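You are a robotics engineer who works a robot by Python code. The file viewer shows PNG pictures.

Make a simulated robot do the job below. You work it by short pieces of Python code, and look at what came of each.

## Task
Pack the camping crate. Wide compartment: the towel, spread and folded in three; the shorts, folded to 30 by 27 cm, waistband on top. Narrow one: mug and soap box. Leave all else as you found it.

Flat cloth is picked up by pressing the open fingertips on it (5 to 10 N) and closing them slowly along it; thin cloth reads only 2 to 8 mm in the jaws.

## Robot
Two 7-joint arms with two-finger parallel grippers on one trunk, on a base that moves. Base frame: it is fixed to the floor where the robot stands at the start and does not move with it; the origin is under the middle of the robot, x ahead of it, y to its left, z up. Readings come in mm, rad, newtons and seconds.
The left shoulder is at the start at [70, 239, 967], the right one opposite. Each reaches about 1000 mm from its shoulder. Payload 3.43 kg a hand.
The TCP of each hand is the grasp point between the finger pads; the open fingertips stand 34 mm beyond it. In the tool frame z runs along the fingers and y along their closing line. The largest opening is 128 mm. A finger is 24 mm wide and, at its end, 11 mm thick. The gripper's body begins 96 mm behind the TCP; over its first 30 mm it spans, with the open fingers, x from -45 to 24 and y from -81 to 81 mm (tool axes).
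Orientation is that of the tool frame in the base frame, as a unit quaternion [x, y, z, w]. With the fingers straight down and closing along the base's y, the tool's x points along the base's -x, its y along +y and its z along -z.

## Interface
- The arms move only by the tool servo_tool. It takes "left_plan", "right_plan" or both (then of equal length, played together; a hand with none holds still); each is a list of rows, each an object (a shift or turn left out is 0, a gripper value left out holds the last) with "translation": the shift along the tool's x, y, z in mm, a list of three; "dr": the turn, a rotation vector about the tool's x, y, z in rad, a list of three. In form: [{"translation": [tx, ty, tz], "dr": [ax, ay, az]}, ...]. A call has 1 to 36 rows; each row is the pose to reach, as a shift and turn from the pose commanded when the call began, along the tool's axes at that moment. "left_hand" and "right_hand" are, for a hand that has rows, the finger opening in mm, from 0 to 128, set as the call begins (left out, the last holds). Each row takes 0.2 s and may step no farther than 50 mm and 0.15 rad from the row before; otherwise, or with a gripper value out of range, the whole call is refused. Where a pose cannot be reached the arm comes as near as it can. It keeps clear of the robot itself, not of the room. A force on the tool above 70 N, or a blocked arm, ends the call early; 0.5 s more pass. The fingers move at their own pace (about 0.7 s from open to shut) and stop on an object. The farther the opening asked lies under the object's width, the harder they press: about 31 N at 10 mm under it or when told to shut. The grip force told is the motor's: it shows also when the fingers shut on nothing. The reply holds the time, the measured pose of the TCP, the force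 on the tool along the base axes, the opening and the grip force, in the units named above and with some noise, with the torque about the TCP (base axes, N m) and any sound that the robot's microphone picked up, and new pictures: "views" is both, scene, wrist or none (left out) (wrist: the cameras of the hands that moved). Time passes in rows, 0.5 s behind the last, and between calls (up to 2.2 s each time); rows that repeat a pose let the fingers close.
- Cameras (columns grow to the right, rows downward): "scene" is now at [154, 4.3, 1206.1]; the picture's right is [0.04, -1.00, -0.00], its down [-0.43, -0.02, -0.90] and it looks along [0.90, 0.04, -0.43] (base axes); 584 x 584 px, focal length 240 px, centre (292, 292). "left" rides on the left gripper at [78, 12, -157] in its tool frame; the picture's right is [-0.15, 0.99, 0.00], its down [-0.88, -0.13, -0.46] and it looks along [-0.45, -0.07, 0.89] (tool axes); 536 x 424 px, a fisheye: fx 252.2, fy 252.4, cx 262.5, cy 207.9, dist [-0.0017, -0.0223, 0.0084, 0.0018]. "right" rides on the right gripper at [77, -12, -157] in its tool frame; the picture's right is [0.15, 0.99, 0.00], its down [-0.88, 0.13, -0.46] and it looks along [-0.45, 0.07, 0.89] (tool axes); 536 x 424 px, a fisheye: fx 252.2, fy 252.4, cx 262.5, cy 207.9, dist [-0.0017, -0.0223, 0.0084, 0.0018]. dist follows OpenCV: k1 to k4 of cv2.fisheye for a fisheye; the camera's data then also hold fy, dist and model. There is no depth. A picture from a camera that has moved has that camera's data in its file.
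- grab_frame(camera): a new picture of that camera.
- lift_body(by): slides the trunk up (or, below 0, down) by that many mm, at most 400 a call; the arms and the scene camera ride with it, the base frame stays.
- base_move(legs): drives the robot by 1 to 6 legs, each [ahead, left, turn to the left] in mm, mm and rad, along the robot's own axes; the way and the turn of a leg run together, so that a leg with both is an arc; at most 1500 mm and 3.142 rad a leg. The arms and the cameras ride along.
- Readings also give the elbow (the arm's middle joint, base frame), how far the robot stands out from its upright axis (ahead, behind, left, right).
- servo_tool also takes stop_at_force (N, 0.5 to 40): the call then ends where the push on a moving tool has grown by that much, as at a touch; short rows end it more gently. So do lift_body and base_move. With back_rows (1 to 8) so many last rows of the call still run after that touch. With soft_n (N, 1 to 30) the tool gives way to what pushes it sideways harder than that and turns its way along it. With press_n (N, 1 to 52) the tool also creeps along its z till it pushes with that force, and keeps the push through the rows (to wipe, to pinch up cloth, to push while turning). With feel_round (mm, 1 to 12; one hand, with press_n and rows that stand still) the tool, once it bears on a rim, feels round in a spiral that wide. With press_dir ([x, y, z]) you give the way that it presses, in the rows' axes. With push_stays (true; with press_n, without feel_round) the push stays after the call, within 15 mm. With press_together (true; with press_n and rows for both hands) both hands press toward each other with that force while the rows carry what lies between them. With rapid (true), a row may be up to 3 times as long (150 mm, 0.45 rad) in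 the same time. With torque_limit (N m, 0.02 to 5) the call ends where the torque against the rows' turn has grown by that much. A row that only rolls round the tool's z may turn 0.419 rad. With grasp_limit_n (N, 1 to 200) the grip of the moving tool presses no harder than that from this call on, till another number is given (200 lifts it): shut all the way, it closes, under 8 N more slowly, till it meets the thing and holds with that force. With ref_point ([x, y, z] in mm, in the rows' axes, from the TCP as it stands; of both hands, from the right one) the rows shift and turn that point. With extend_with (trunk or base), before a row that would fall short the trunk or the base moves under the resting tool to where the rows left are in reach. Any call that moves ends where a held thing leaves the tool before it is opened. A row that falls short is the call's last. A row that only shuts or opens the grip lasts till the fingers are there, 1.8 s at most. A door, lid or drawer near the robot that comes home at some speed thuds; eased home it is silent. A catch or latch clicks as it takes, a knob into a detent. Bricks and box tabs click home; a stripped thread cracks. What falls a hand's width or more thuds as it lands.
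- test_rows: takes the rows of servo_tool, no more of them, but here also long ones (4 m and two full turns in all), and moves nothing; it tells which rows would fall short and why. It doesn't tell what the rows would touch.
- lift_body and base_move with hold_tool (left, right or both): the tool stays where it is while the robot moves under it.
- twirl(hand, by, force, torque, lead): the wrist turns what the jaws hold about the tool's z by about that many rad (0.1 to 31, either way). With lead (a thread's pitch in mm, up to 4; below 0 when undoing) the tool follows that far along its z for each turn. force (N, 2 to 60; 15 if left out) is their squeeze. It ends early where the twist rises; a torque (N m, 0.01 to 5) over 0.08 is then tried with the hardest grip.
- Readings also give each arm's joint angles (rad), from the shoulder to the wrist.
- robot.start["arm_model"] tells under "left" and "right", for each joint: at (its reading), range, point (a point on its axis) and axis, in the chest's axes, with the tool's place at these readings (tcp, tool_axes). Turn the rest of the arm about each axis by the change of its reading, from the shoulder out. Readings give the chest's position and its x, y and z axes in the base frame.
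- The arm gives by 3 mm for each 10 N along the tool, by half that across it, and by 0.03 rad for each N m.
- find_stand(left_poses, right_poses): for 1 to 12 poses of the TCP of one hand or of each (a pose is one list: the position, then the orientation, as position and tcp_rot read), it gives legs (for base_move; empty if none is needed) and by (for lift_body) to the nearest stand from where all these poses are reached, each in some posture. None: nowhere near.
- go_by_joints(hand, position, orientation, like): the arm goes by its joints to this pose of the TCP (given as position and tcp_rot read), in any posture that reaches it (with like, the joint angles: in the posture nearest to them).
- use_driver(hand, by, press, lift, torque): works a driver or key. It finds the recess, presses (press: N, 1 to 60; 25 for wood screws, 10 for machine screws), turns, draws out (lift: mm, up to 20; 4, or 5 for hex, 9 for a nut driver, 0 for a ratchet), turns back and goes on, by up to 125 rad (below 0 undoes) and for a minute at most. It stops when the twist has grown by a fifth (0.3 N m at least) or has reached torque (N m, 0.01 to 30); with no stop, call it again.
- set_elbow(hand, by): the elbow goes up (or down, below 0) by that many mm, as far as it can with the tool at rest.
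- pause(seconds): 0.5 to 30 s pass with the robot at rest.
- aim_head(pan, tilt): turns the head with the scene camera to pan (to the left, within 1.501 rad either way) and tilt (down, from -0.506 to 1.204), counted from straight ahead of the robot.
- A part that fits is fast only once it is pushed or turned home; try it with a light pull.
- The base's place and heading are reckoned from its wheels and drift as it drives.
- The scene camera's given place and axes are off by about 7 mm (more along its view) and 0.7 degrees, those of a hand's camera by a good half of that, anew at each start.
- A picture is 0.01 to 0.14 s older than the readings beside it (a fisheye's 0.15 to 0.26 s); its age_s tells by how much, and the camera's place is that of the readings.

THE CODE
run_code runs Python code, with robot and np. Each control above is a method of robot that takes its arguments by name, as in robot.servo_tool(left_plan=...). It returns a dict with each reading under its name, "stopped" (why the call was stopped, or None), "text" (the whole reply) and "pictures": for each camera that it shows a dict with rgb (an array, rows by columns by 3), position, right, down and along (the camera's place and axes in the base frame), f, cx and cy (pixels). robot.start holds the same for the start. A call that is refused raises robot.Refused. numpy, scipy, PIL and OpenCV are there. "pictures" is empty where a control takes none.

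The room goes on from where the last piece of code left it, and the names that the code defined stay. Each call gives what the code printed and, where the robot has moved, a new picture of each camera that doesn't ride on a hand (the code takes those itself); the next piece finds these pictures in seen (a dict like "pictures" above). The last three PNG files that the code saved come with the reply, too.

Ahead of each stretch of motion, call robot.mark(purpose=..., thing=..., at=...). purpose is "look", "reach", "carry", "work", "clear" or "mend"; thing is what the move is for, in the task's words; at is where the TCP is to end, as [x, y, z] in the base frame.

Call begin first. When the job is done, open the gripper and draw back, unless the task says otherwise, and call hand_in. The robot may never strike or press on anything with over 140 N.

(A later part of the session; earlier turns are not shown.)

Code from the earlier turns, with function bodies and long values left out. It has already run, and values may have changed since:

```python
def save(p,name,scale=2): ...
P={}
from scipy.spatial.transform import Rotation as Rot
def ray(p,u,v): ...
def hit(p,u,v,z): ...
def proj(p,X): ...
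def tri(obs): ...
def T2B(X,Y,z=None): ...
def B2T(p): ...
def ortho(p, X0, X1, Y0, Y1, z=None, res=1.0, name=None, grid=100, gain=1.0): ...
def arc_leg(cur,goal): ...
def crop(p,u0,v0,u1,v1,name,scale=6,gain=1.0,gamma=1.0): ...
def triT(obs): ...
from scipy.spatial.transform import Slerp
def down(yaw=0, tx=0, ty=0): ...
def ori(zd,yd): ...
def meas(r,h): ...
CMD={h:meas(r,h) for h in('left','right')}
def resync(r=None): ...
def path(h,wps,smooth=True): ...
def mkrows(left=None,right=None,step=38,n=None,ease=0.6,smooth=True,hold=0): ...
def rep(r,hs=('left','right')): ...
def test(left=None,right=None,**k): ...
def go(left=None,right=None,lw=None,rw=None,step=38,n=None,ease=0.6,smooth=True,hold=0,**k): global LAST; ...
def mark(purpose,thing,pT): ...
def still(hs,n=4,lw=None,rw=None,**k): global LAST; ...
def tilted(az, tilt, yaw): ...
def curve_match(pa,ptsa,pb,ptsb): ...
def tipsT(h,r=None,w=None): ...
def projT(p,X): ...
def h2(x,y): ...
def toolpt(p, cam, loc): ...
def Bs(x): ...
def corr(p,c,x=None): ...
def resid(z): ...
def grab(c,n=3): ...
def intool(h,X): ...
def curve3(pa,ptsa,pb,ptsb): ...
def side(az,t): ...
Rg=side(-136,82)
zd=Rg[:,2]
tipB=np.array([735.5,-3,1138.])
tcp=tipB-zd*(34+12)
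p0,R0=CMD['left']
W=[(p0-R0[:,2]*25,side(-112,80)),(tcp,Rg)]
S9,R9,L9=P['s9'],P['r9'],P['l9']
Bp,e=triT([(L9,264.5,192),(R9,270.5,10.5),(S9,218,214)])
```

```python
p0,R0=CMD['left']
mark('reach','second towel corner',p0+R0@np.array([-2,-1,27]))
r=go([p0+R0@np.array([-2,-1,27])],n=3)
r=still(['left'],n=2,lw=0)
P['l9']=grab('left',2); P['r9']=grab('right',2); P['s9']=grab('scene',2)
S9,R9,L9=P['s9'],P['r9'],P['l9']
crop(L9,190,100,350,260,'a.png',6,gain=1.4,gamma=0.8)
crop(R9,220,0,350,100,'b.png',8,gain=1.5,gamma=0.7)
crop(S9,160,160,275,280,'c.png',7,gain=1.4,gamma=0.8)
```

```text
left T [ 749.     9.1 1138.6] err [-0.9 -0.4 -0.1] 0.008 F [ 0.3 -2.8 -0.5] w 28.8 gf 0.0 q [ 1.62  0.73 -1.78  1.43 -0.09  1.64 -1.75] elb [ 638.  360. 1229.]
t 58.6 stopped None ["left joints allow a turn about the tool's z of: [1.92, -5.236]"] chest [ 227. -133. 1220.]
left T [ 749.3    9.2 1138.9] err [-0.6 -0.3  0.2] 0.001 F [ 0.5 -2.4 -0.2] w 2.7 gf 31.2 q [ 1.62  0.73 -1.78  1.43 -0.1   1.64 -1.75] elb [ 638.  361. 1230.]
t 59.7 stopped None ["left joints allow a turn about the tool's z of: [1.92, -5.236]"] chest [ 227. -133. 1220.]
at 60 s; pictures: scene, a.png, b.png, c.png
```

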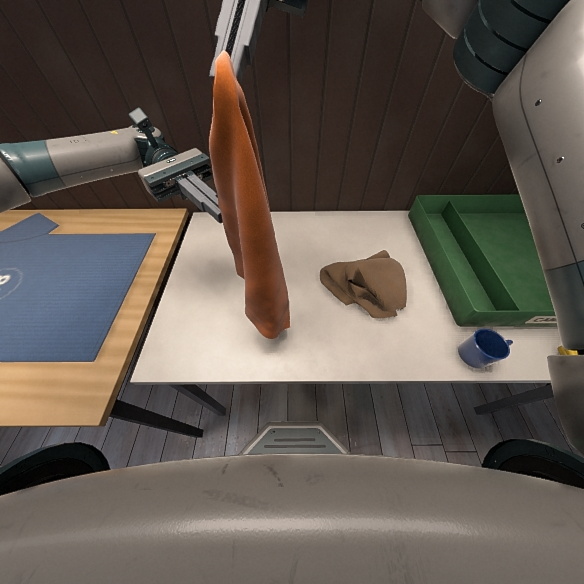

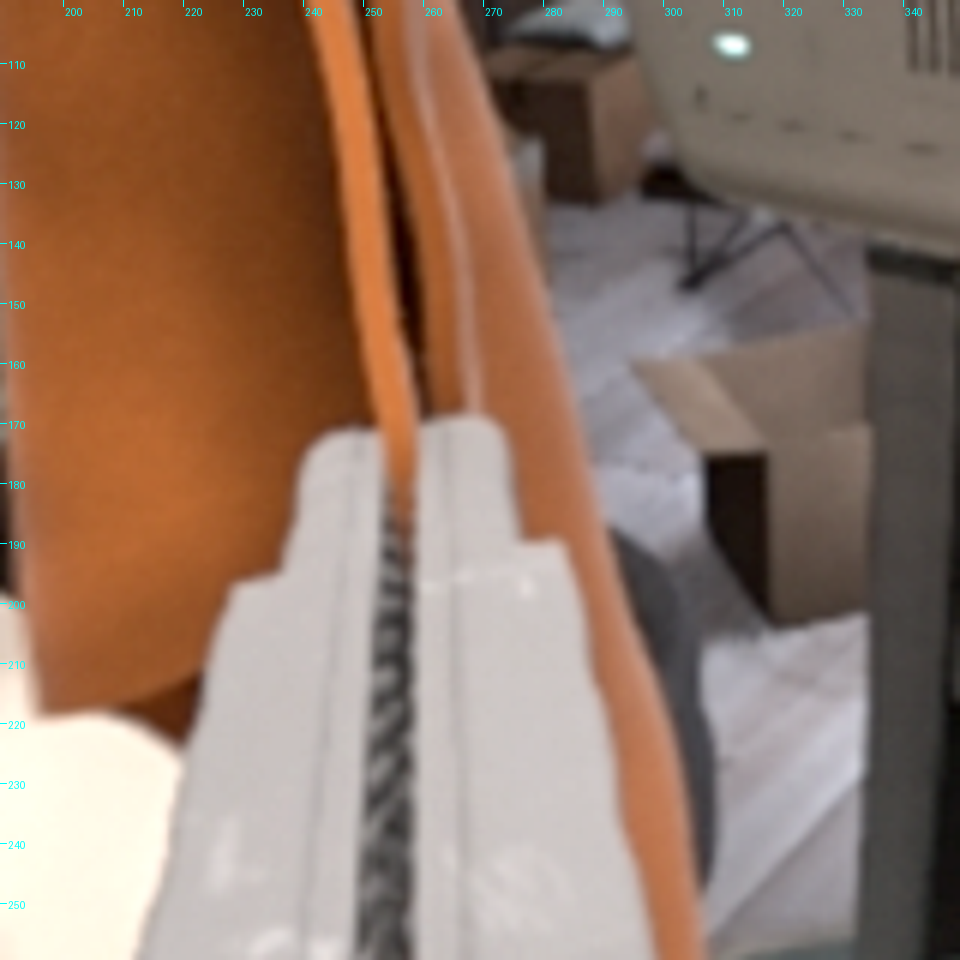

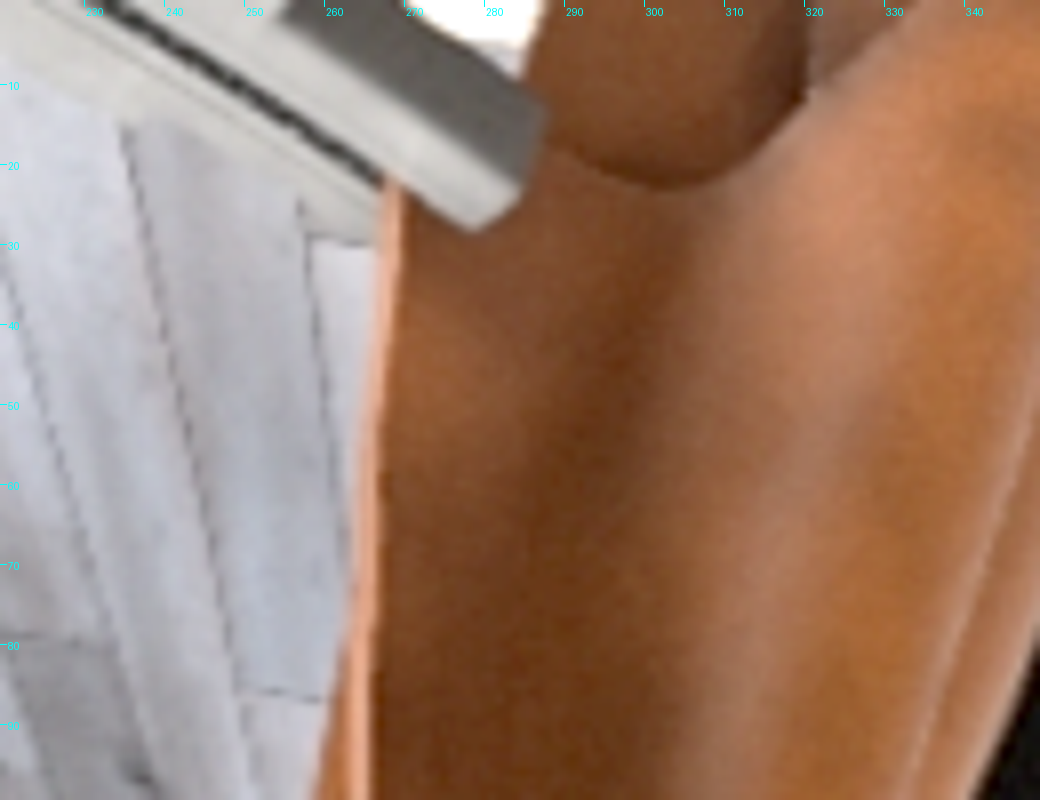

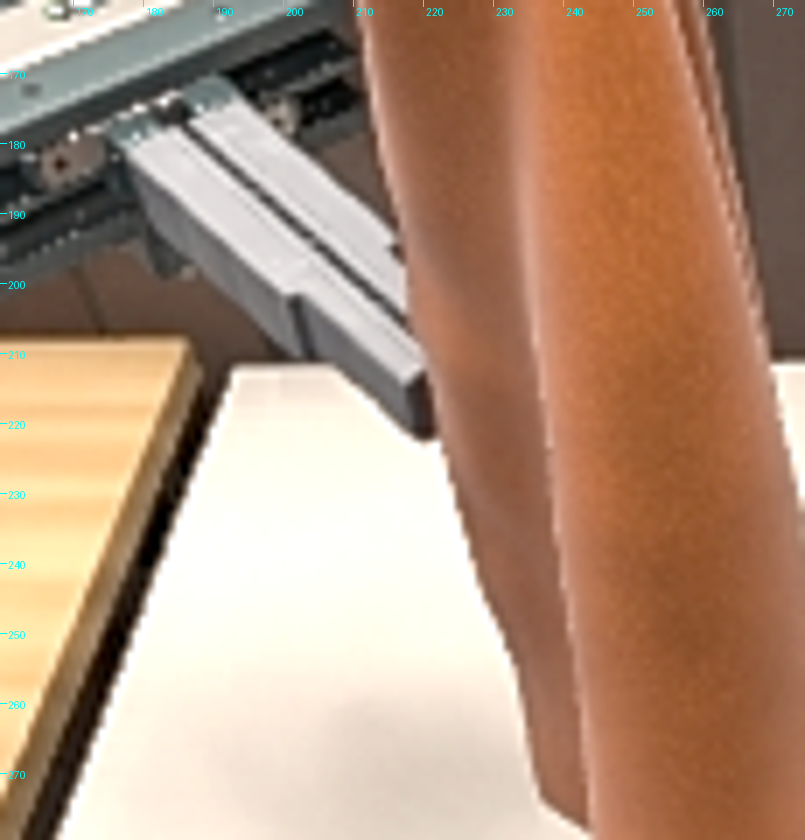

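```python
def tip(h): p,Rm=CMD[h]; return p+34*Rm[:,2]
def pair_path(tl1,Rl1,tr1,Rr1,m=6,bulge=0):
    tl0,tr0=tip('left'),tip('right'); Rl0,Rr0=CMD['left'][1],CMD['right'][1]
    c0,c1=(tl0+tr0)/2,(np.array(tl1)+np.array(tr1))/2; d0,d1=tl0-tr0,np.array(tl1,float)-np.array(tr1)
    n0,n1=np.linalg.norm(d0),np.linalg.norm(d1); ax=np.cross(d0/n0,d1/n1); an=np.arctan2(np.linalg.norm(ax),d0@d1/n0/n1); ax=ax/(np.linalg.norm(ax)+1e-9)
    sl=Slerp([0,1],Rot.from_matrix([Rl0,Rl1])); sr=Slerp([0,1],Rot.from_matrix([Rr0,Rr1])); Lw=[];Rw=[]
    for t in np.arange(1,m+1)/m:
        d=Rot.from_rotvec(ax*an*t).apply(d0/n0)*(n0+(n1-n0)*t-bulge*np.sin(np.pi*t)); c=c0+(c1-c0)*t
        a,b=sl(t).as_matrix(),sr(t).as_matrix()
        Lw.append((c+d/2-34*a[:,2],a)); Rw.append((c-d/2-34*b[:,2],b))
    return Lw,Rw
print(tip('left'),tip('right'),np.linalg.norm(tip('left')-tip('right')))
Lw,Rw=pair_path((790,105,1275),tilted(-90,35,90),(790,-85,1275),tilted(90,35,85),bulge=12)
test(Lw,Rw,n=20)
```

```text
[ 725.71   -13.844 1133.932] [ 713.828  -60.474 1325.498] 197.51771849000824
20 rows: every row is in reach
at 60 s; pictures: scene
```

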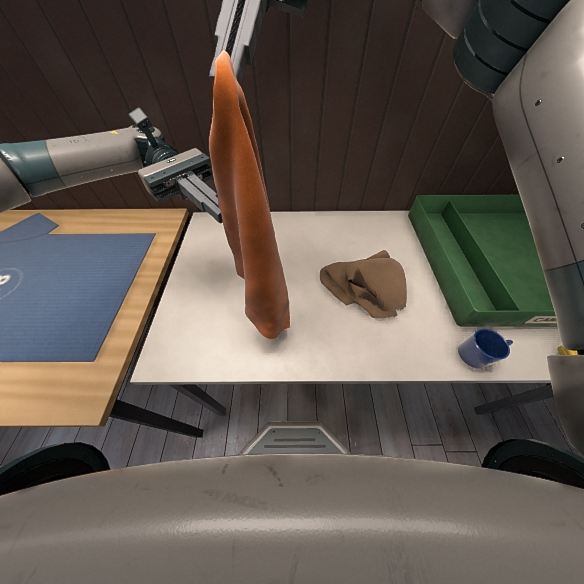

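```python
mark('work','spread the towel',Lw[-1][0])
r=go(Lw,Rw,n=20)
for _ in range(2): robot.grab_frame(camera='left')
P['l10']=grab('left',1); P['r10']=grab('right',1); P['s10']=grab('scene',1)
save(P['l10'],'a.png'); save(P['r10'],'b.png'); crop(P['s10'],90,20,340,340,'c.png',4,gain=1.3,gamma=0.8)
```

```text
left T [ 789.3  123.6 1303.2] err [-0.7 -0.9  0.3] 0.002 F [ 0.8  0.1 -0.9] w 2.7 gf 31.3 q [ 2.34  0.93 -1.96  1.6  -0.64  1.43 -0.91] elb [ 507.  427. 1407.]
right T [ 789.2 -104.3 1301.1] err [-0.8  0.2 -1.8] 0.003 F [0.6 0.5 0.5] w 5.9 gf 19.3 q [ 2.08  0.44 -1.57  1.6   2.27 -1.2  -0.32] elb [ 635. -534. 1416.]
t 64.7 stopped None ["left joints allow a turn about the tool's z of: [2.269, -4.189]", "right joints allow a turn about the tool's z of: [3.665, -2.793]"] chest [ 225. -133. 1220.]
at 66 s; pictures: scene, a.png, b.png, c.png
```

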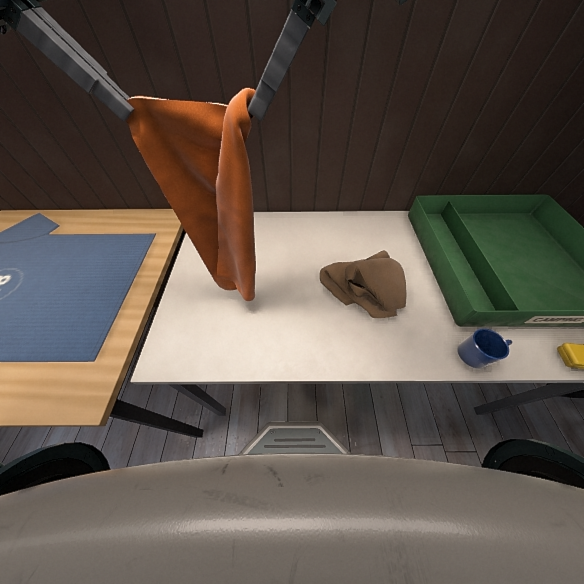

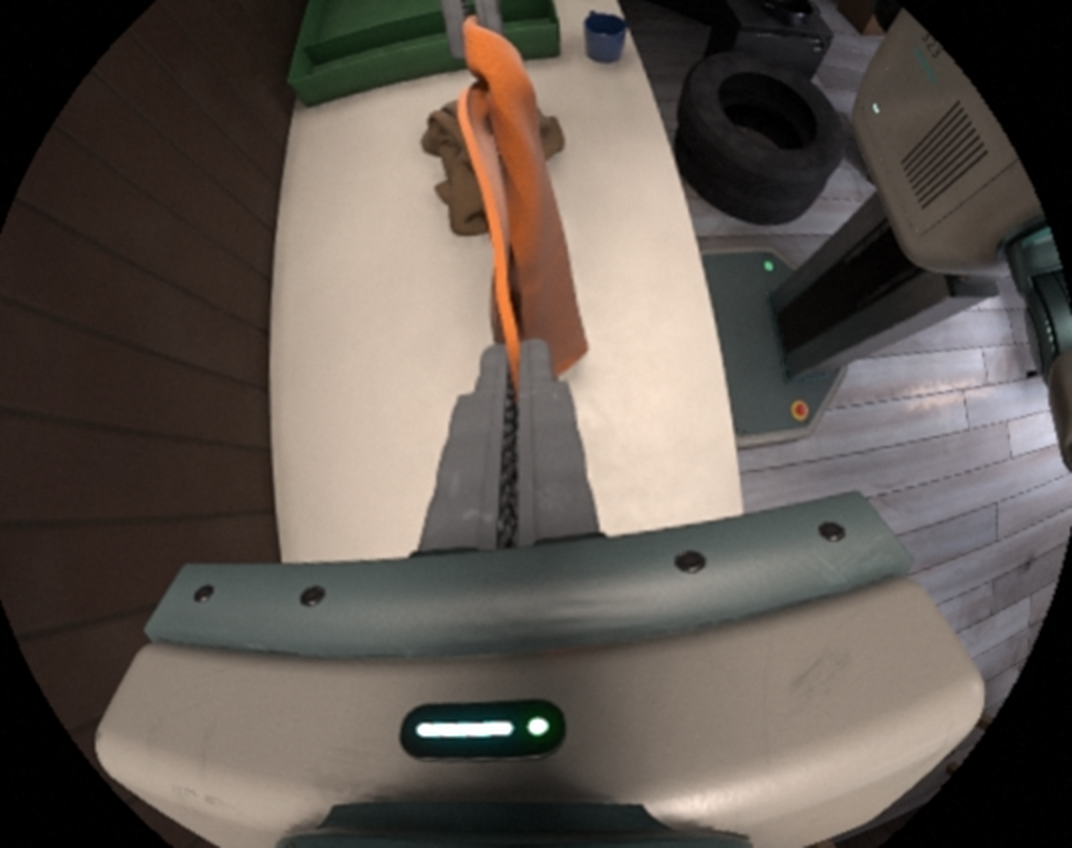

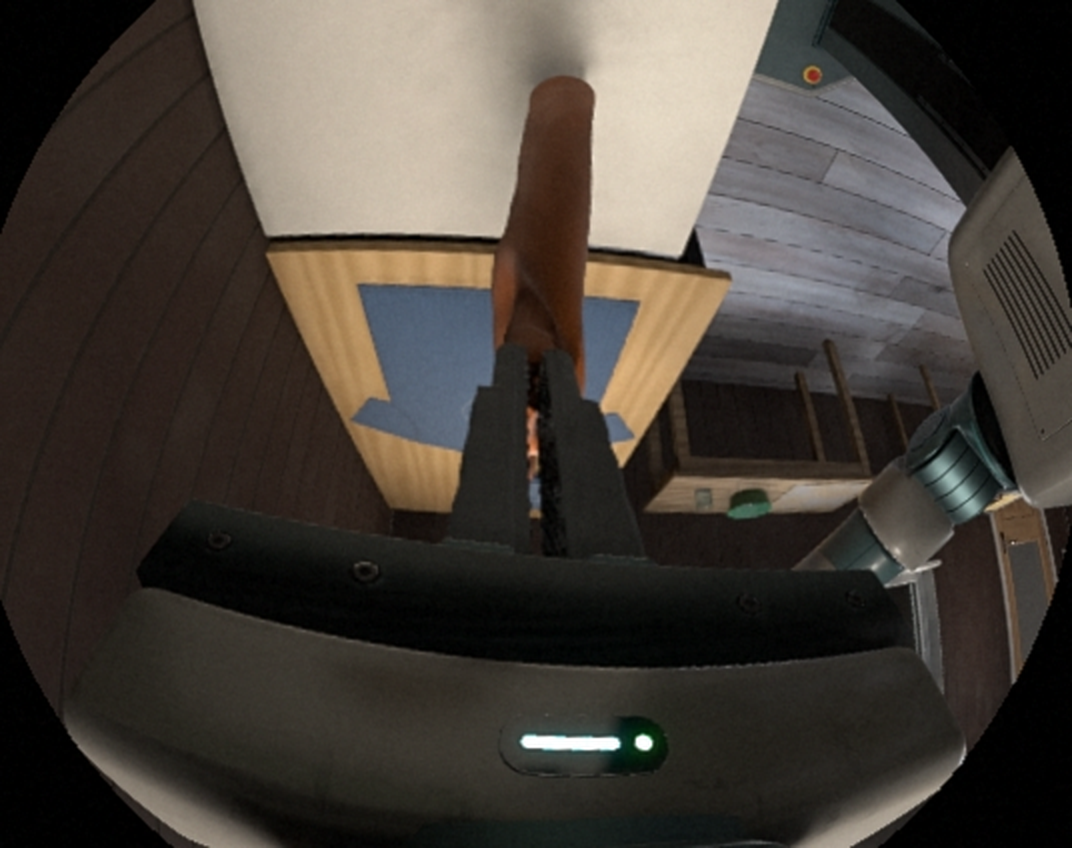

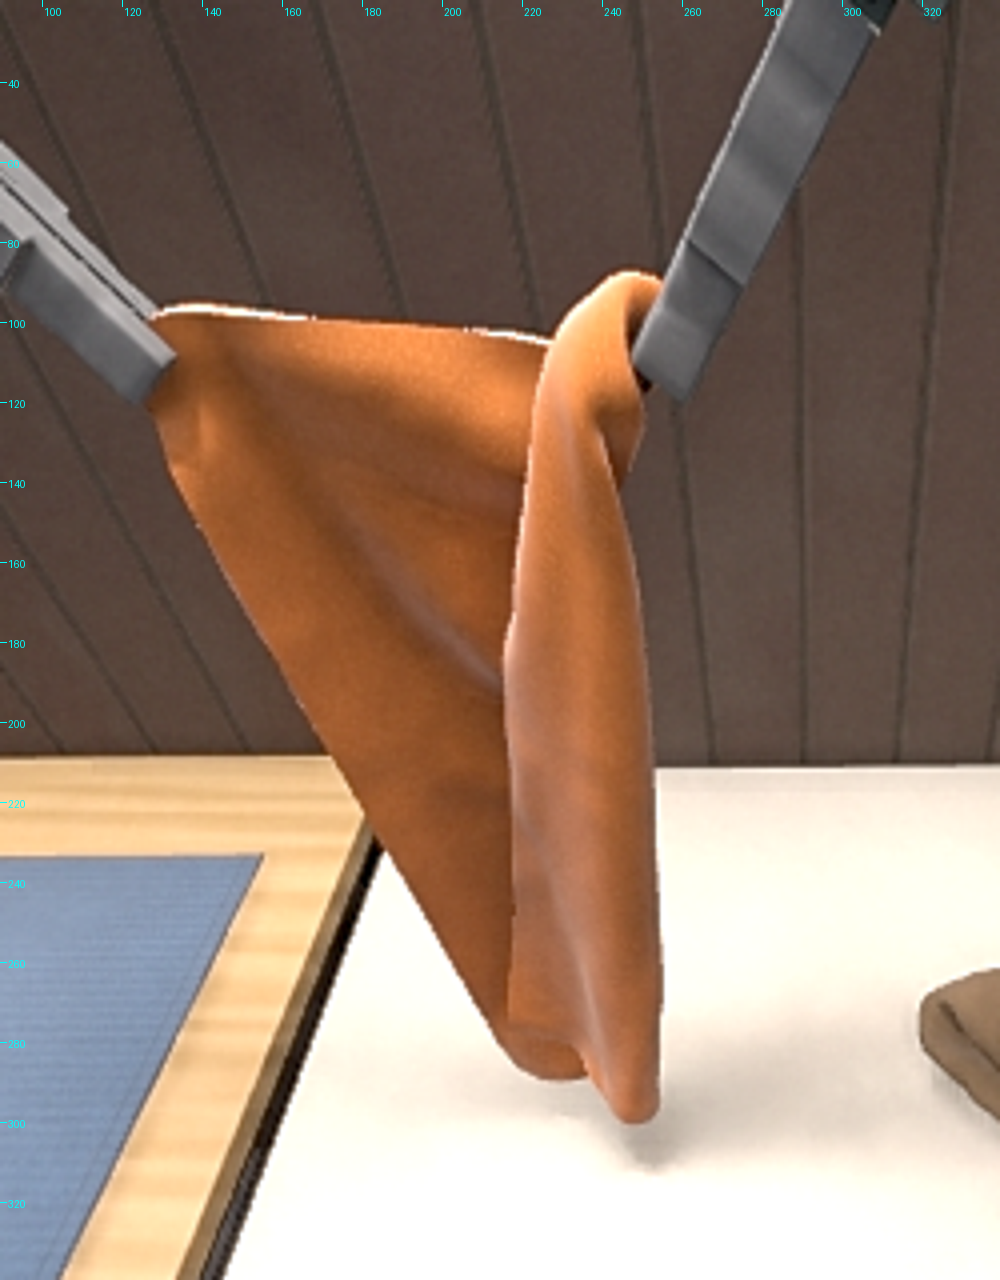

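```python
S,L,R=P['s10'],P['l10'],P['r10']
print(triT([(S,248,299),(R,*h2(565,77))]),triT([(S,217,275),(L,*h2(587,351))]))
for yaw in(200,230):
    Lw,Rw=pair_path((630,115,1275),tilted(-90,25,90),(630,-75,1275),tilted(90,25,yaw),m=4)
    test(Lw,Rw,n=18)
```

```text
(array([756.5,  -7.6, 805. ]), [4.5, 4.5]) (array([729.1,  33. , 969.4]), [11.8, 11.8])
18 rows: every row is in reach
21 rows: every row is in reach
at 66 s; pictures: scene
```

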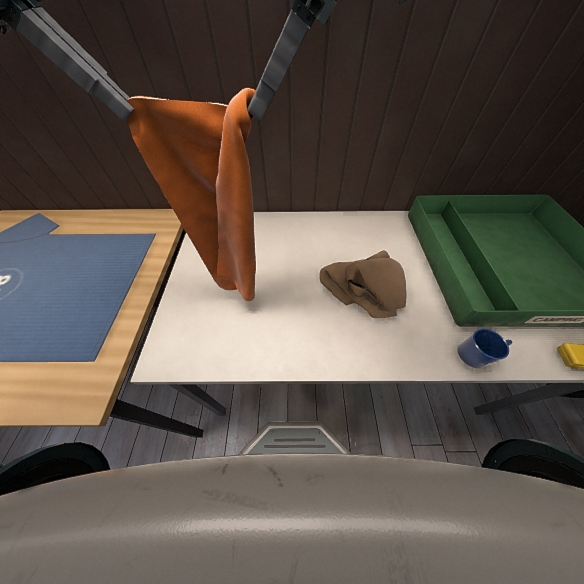

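```python
Lw,Rw=pair_path((640,118,1290),tilted(-90,25,90),(640,-72,1290),tilted(90,25,215),m=4)
mark('work','spread the towel',Lw[-1][0])
r=go(Lw,Rw,n=20)
for _ in range(3): robot.grab_frame(camera='left')
P['l10']=grab('left',1); P['r10']=grab('right',1); P['s10']=grab('scene',1)
save(P['l10'],'a.png'); save(P['r10'],'b.png'); crop(P['s10'],40,60,340,400,'c.png',3,gain=1.3,gamma=0.8)
```

```text
left T [ 640.6  131.5 1322.1] err [ 0.6 -0.9  1.3] 0.008 F [ 0.6 -0.7 -1. ] w 2.7 gf 31.1 q [ 2.61  1.07 -1.96  1.96 -0.65  1.54 -0.62] elb [ 426.  463. 1415.]
right T [ 639.8  -85.6 1318.5] err [-0.2  0.8 -2.3] 0.003 F [ 0.8  0.8 -0.3] w 6.1 gf 19.6 q [ 1.99  0.35 -1.15  1.9   2.09 -1.49 -2.03] elb [ 658. -497. 1400.]
t 70.5 stopped None ["left joints allow a turn about the tool's z of: [2.618, -3.84]", "right joints allow a turn about the tool's z of: [5.76, -1.047]"] chest [ 225. -133. 1219.]
at 73 s; pictures: scene, a.png, b.png, c.png
```

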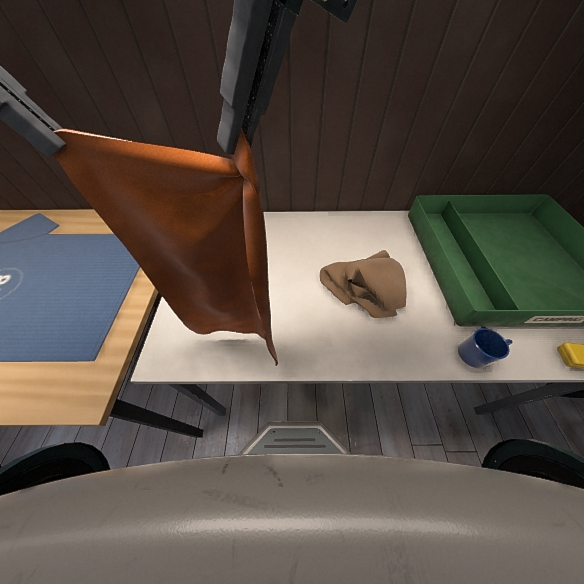

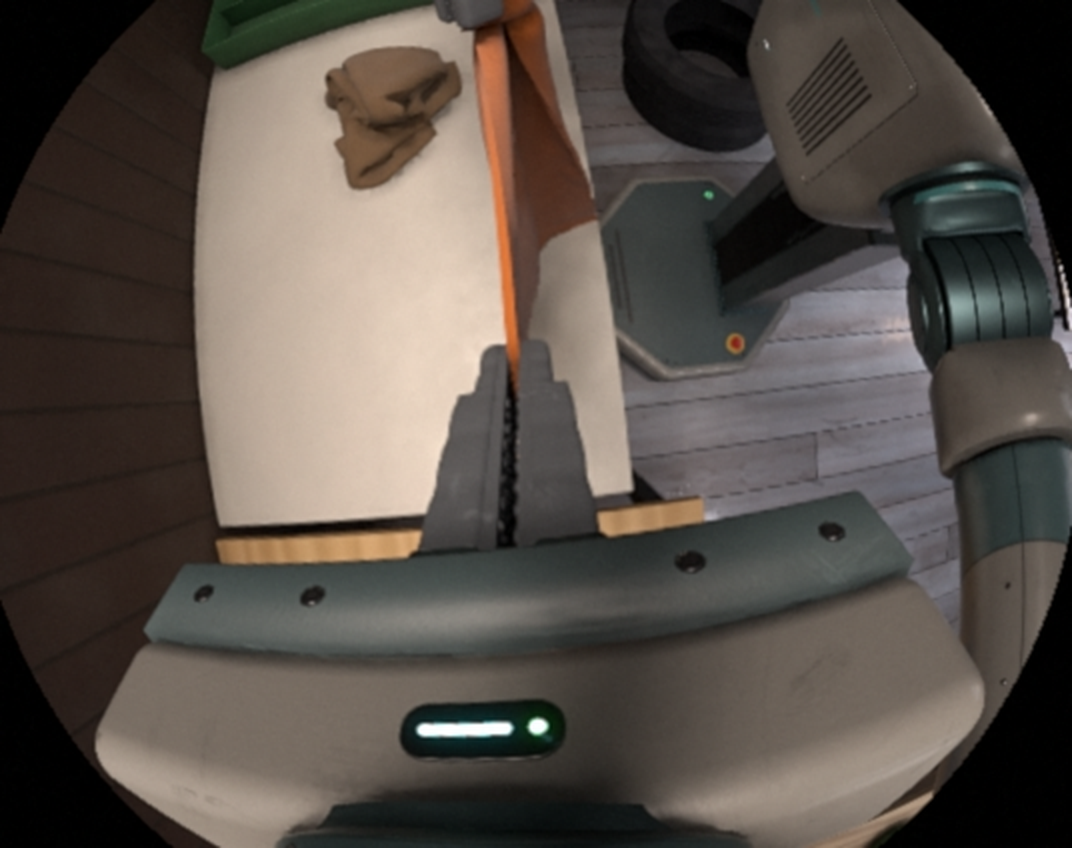

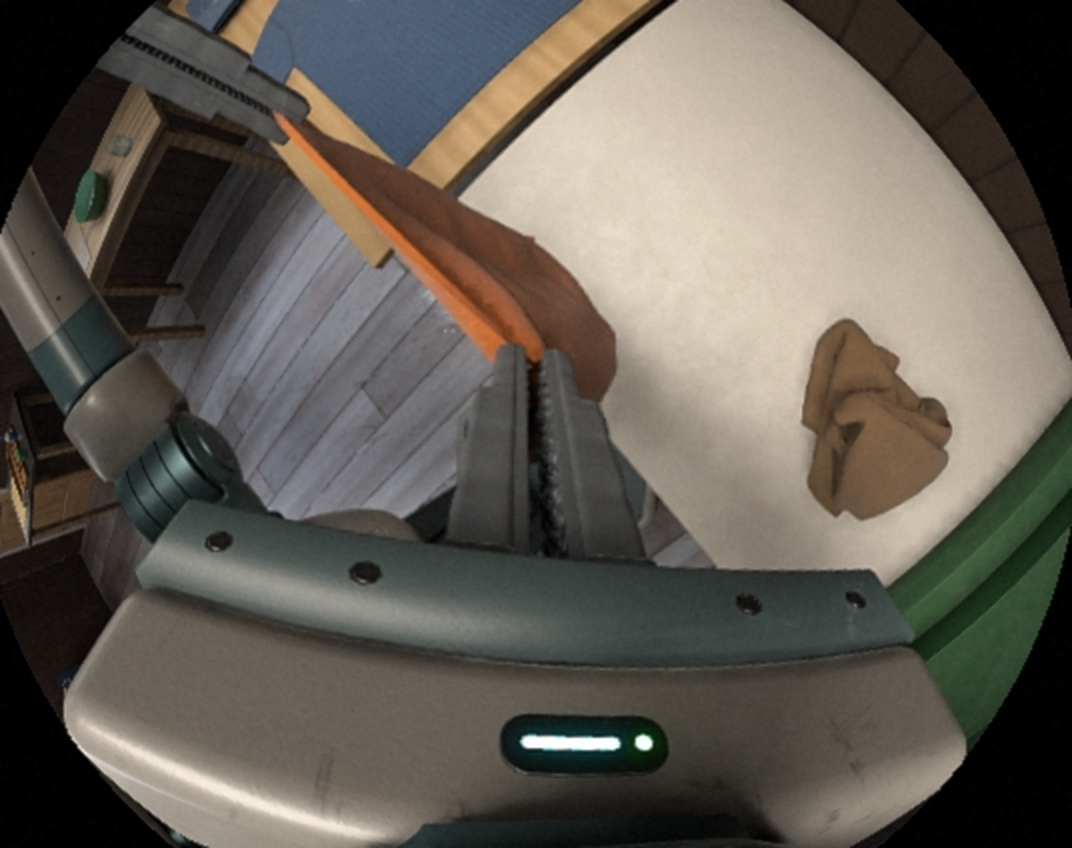

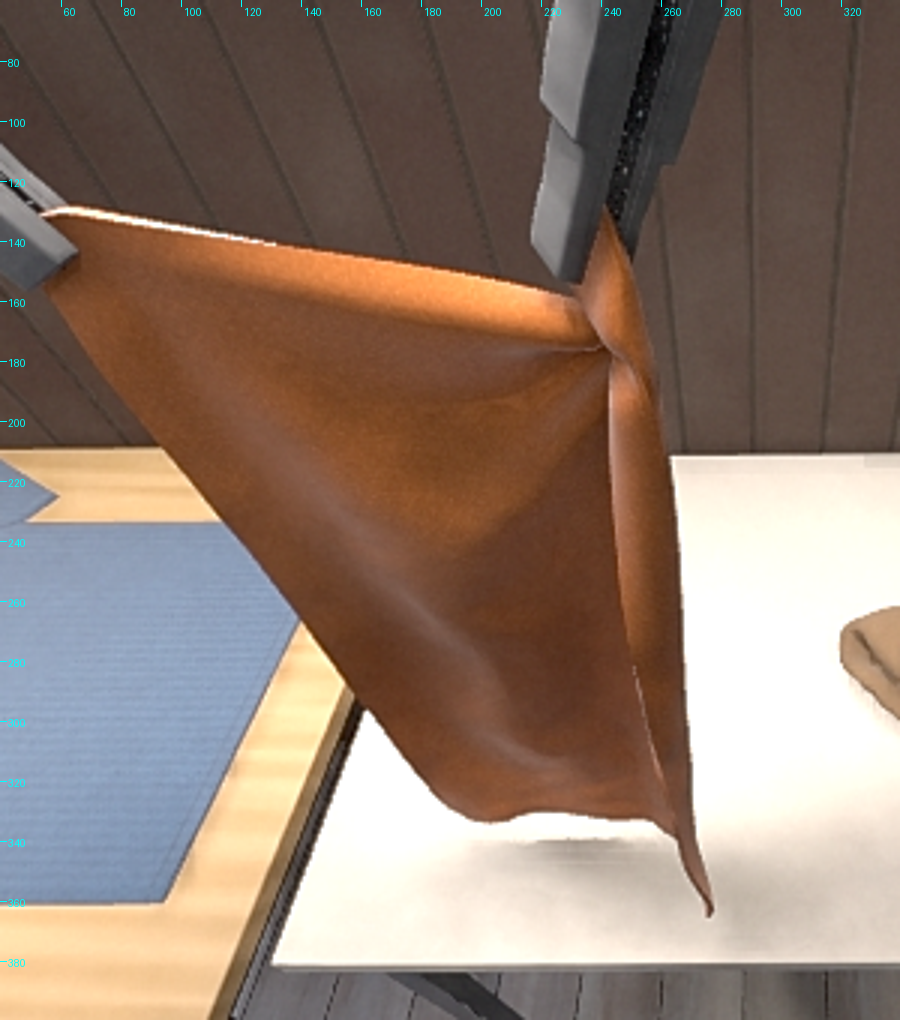

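```python
def tcp(tipp,Rm): return (np.array(tipp,float)-34*Rm[:,2],Rm)
seq=[(585,1275,-8,245),(590,1245,0,250),(635,1205,22,250),(720,1120,45,245)]
Lw=[tcp((X,120+dy,z),tilted(-90,25,90)) for X,z,dy,yw in seq]
Rw=[tcp((X,-75+dy,z),tilted(90,25,yw)) for X,z,dy,yw in seq]
test(Lw,Rw,step=22)
```

```text
21 rows: every row is in reach
at 73 s; pictures: scene
```

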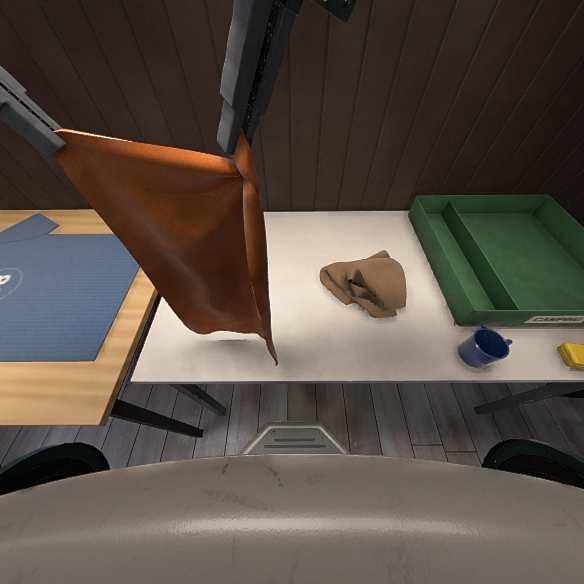

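```python
mark('work','lay the towel out flat',Lw[-1][0])
r=go(Lw,Rw,step=22)
P['l11']=grab('left',1); P['r11']=grab('right',1); P['s11']=grab('scene',1)
save(P['l11'],'a.png'); save(P['r11'],'b.png'); crop(P['s11'],80,160,340,400,'c.png',4,gain=1.2,gamma=0.8)
```

```text
left T [ 719.9  178.5 1151.6] err [-0.1 -0.9  0.8] 0.006 F [ 0.7 -0.7 -0.8] w 2.7 gf 30.8 q [ 2.27  1.18 -2.03  1.98 -0.94  1.35 -0.83] elb [ 454.  486. 1332.]
right T [ 719.2  -43.9 1148.6] err [-0.8  0.5 -2.2] 0.004 F [0.1 1.2 0.3] w 5.9 gf 19.6 q [ 1.66  0.28 -1.27  1.89  1.73 -1.41 -2.64] elb [ 704. -469. 1267.]
t 77.8 stopped None ["left joints allow a turn about the tool's z of: [2.269, -4.014]", "right joints allow a turn about the tool's z of: [6.283, -0.349]"] chest [ 225. -132. 1218.]
at 79 s; pictures: scene, a.png, b.png, c.png
```

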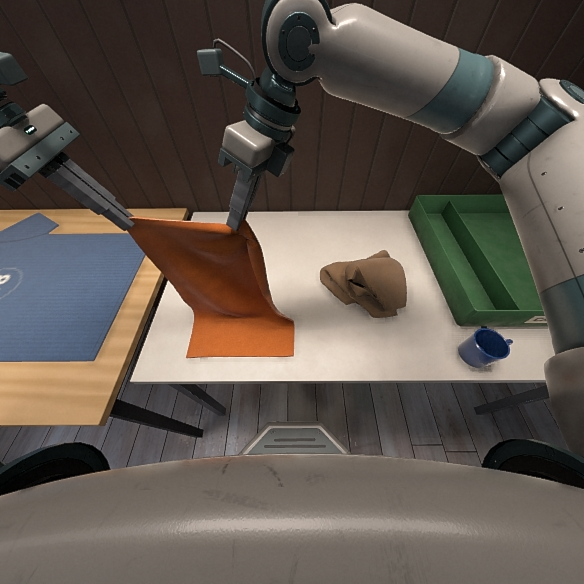

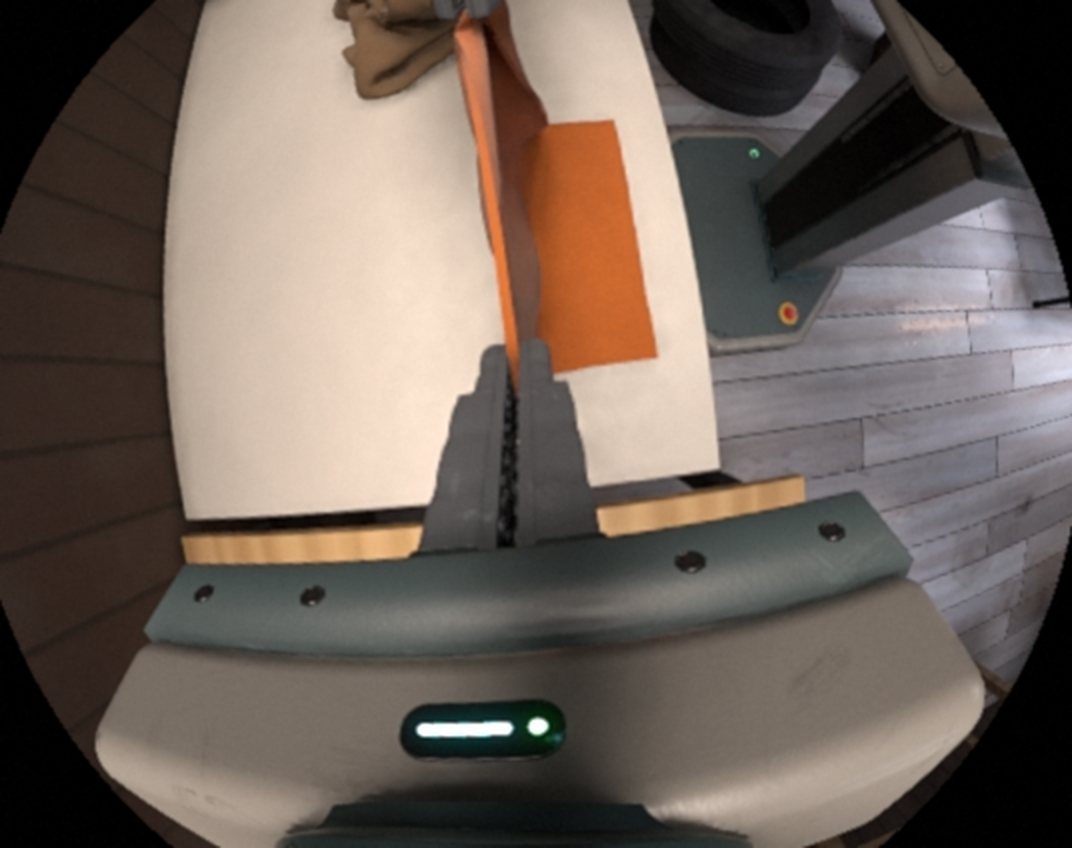

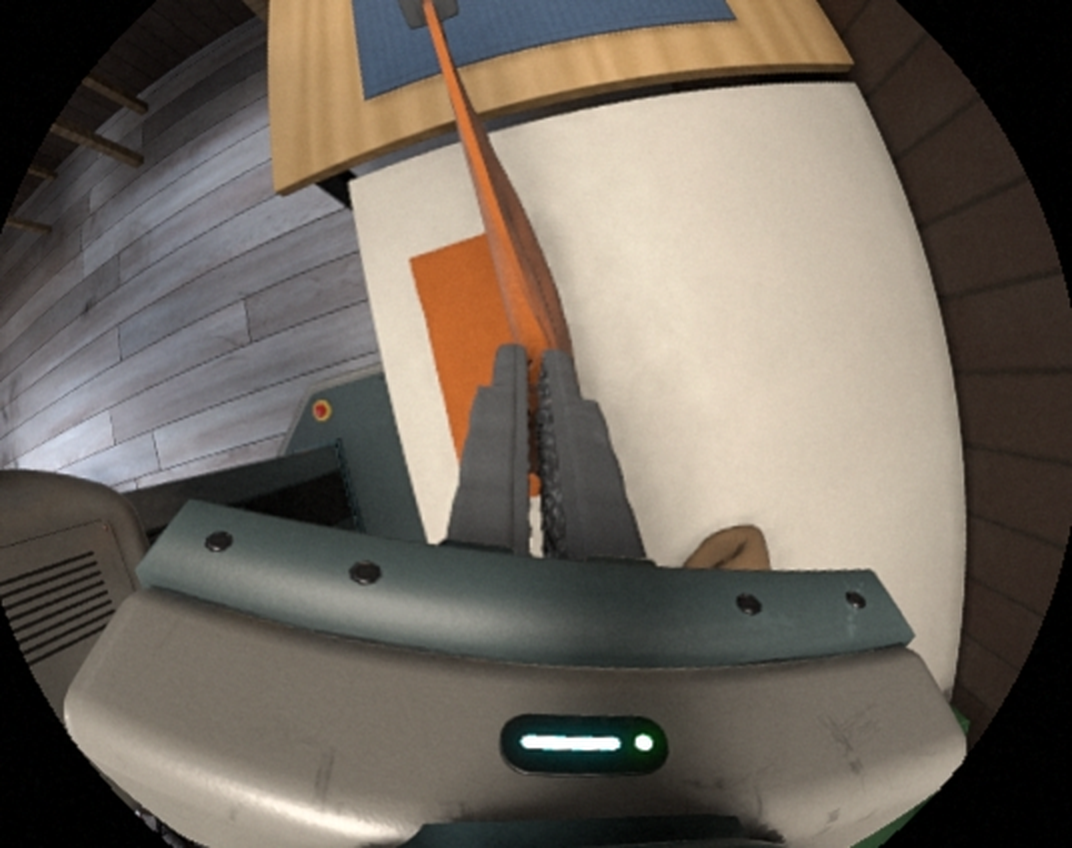

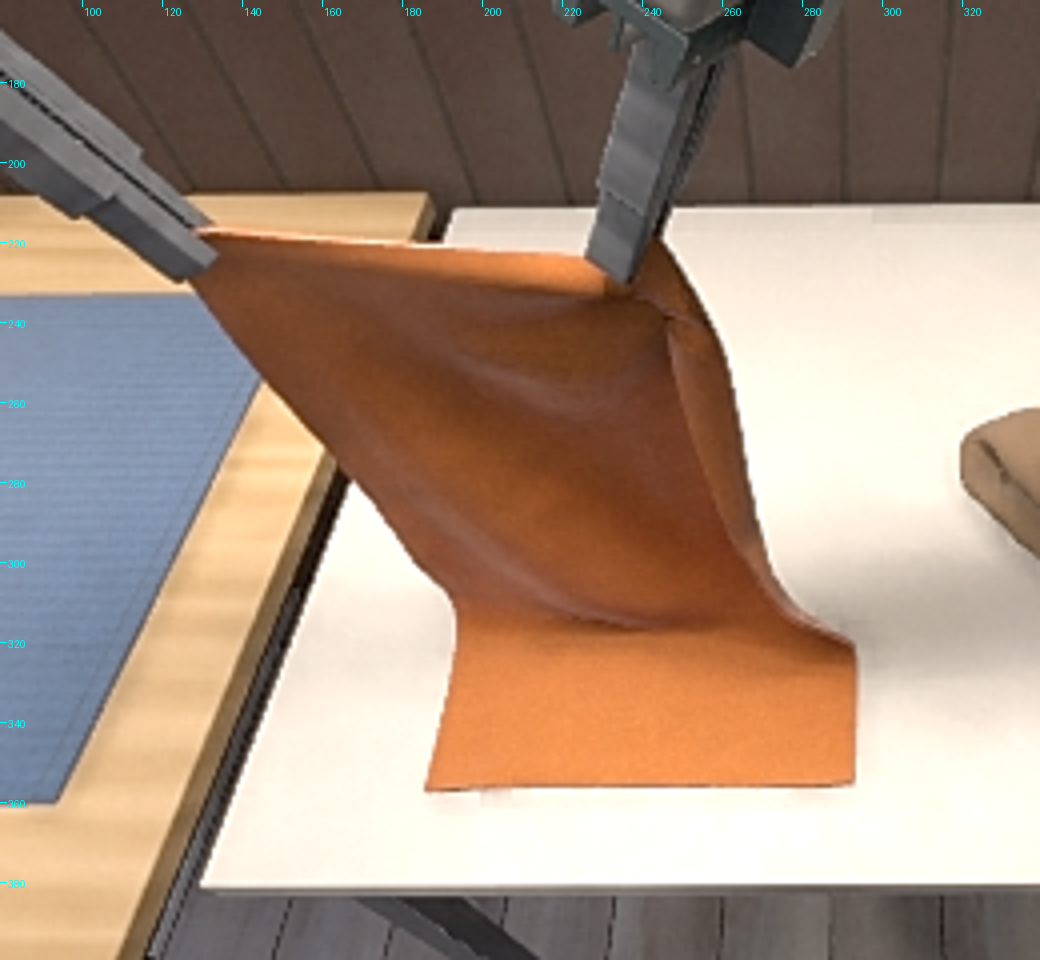

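```python
S,L,R=P['s11'],P['l11'],P['r11']
print('C',triT([(S,186,357),(L,*h2(657,357)),(R,*h2(410,259))]),'D',triT([(S,293,355),(L,*h2(614,120))]))
def Rl_(t): return down(90,t,-18)
def Rr_(t,yw): return down(yw,t,25)
seq=[(850,1000,45,8,240),(975,875,45,15,235),(1052,797,45,20,230)]
Lw=[tcp((X,120+dy,z),Rl_(t)) for X,z,dy,t,yw in seq]
Rw=[tcp((X,-75+dy,z+3),Rr_(t+3,yw)) for X,z,dy,t,yw in seq]
test(Lw,Rw,step=28)
```

```text
C (array([588.3, 154. , 784.2]), [1.3, 2.0, 2.4]) D (array([ 585. , -136.3,  785.5]), [0.1, 0.1])
20 rows: right hand would fall short: row 17, 18, 19, 20 (row 17: joint 7 at its end (1 is at the shoulder); short by 15.0 mm and 0.017 rad; another posture of the arm reaches the last pose; with extend_with the robot looks for a place from which the rows are in reach)
at 79 s; pictures: scene
```

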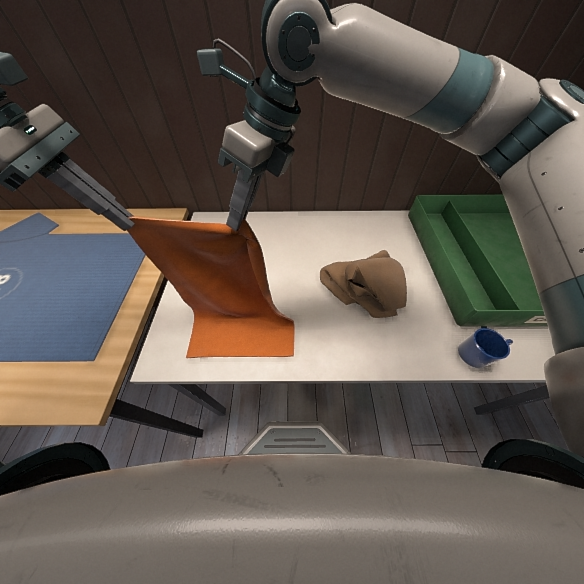

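```python
seq=[(850,1000,35,8,230),(975,875,28,15,215),(1052,800,26,20,205)]
Lw=[tcp((X,120+dy,z),Rl_(t)) for X,z,dy,t,yw in seq]
Rw=[tcp((X,-75+dy,z+3),Rr_(t,yw)) for X,z,dy,t,yw in seq]
t=test(Lw,Rw,step=28)
if 'every row' in t['text']:
    mark('work','lay the towel out flat',Lw[-1][0])
    r=go(Lw,Rw,step=28)
    P['l11']=grab('left',1); P['r11']=grab('right',1); P['s11']=grab('scene',1)
    save(P['l11'],'a.png'); save(P['r11'],'b.png'); crop(P['s11'],130,170,340,400,'c.png',5,gain=1.2,gamma=0.8)
```

```text
20 rows: every row is in reach
left T [1039.   155.2  830.3] err [-1.6 -1.1 -0. ] 0.009 F [ 0.1  0.6 -0.7] w 2.7 gf 31.2 q [ 1.5   0.61 -1.99  1.05 -1.17  0.71 -1.29] elb [ 662.  323. 1179.]
right T [1040.4  -63.   830.1] err [-0.4  0.1 -1.7] 0.001 F [0.1 1.4 2.1] w 5.9 gf 19.9 q [ 1.24  0.05 -1.4   0.84  1.31 -0.9  -2.85] elb [ 695. -370. 1084.]
t 83.5 stopped None ["left joints allow a turn about the tool's z of: [1.745, -4.538]", "right joints allow a turn about the tool's z of: [6.109, 0.0]"] chest [ 227. -133. 1219.]
at 83 s; pictures: scene, a.png, b.png, c.png
```

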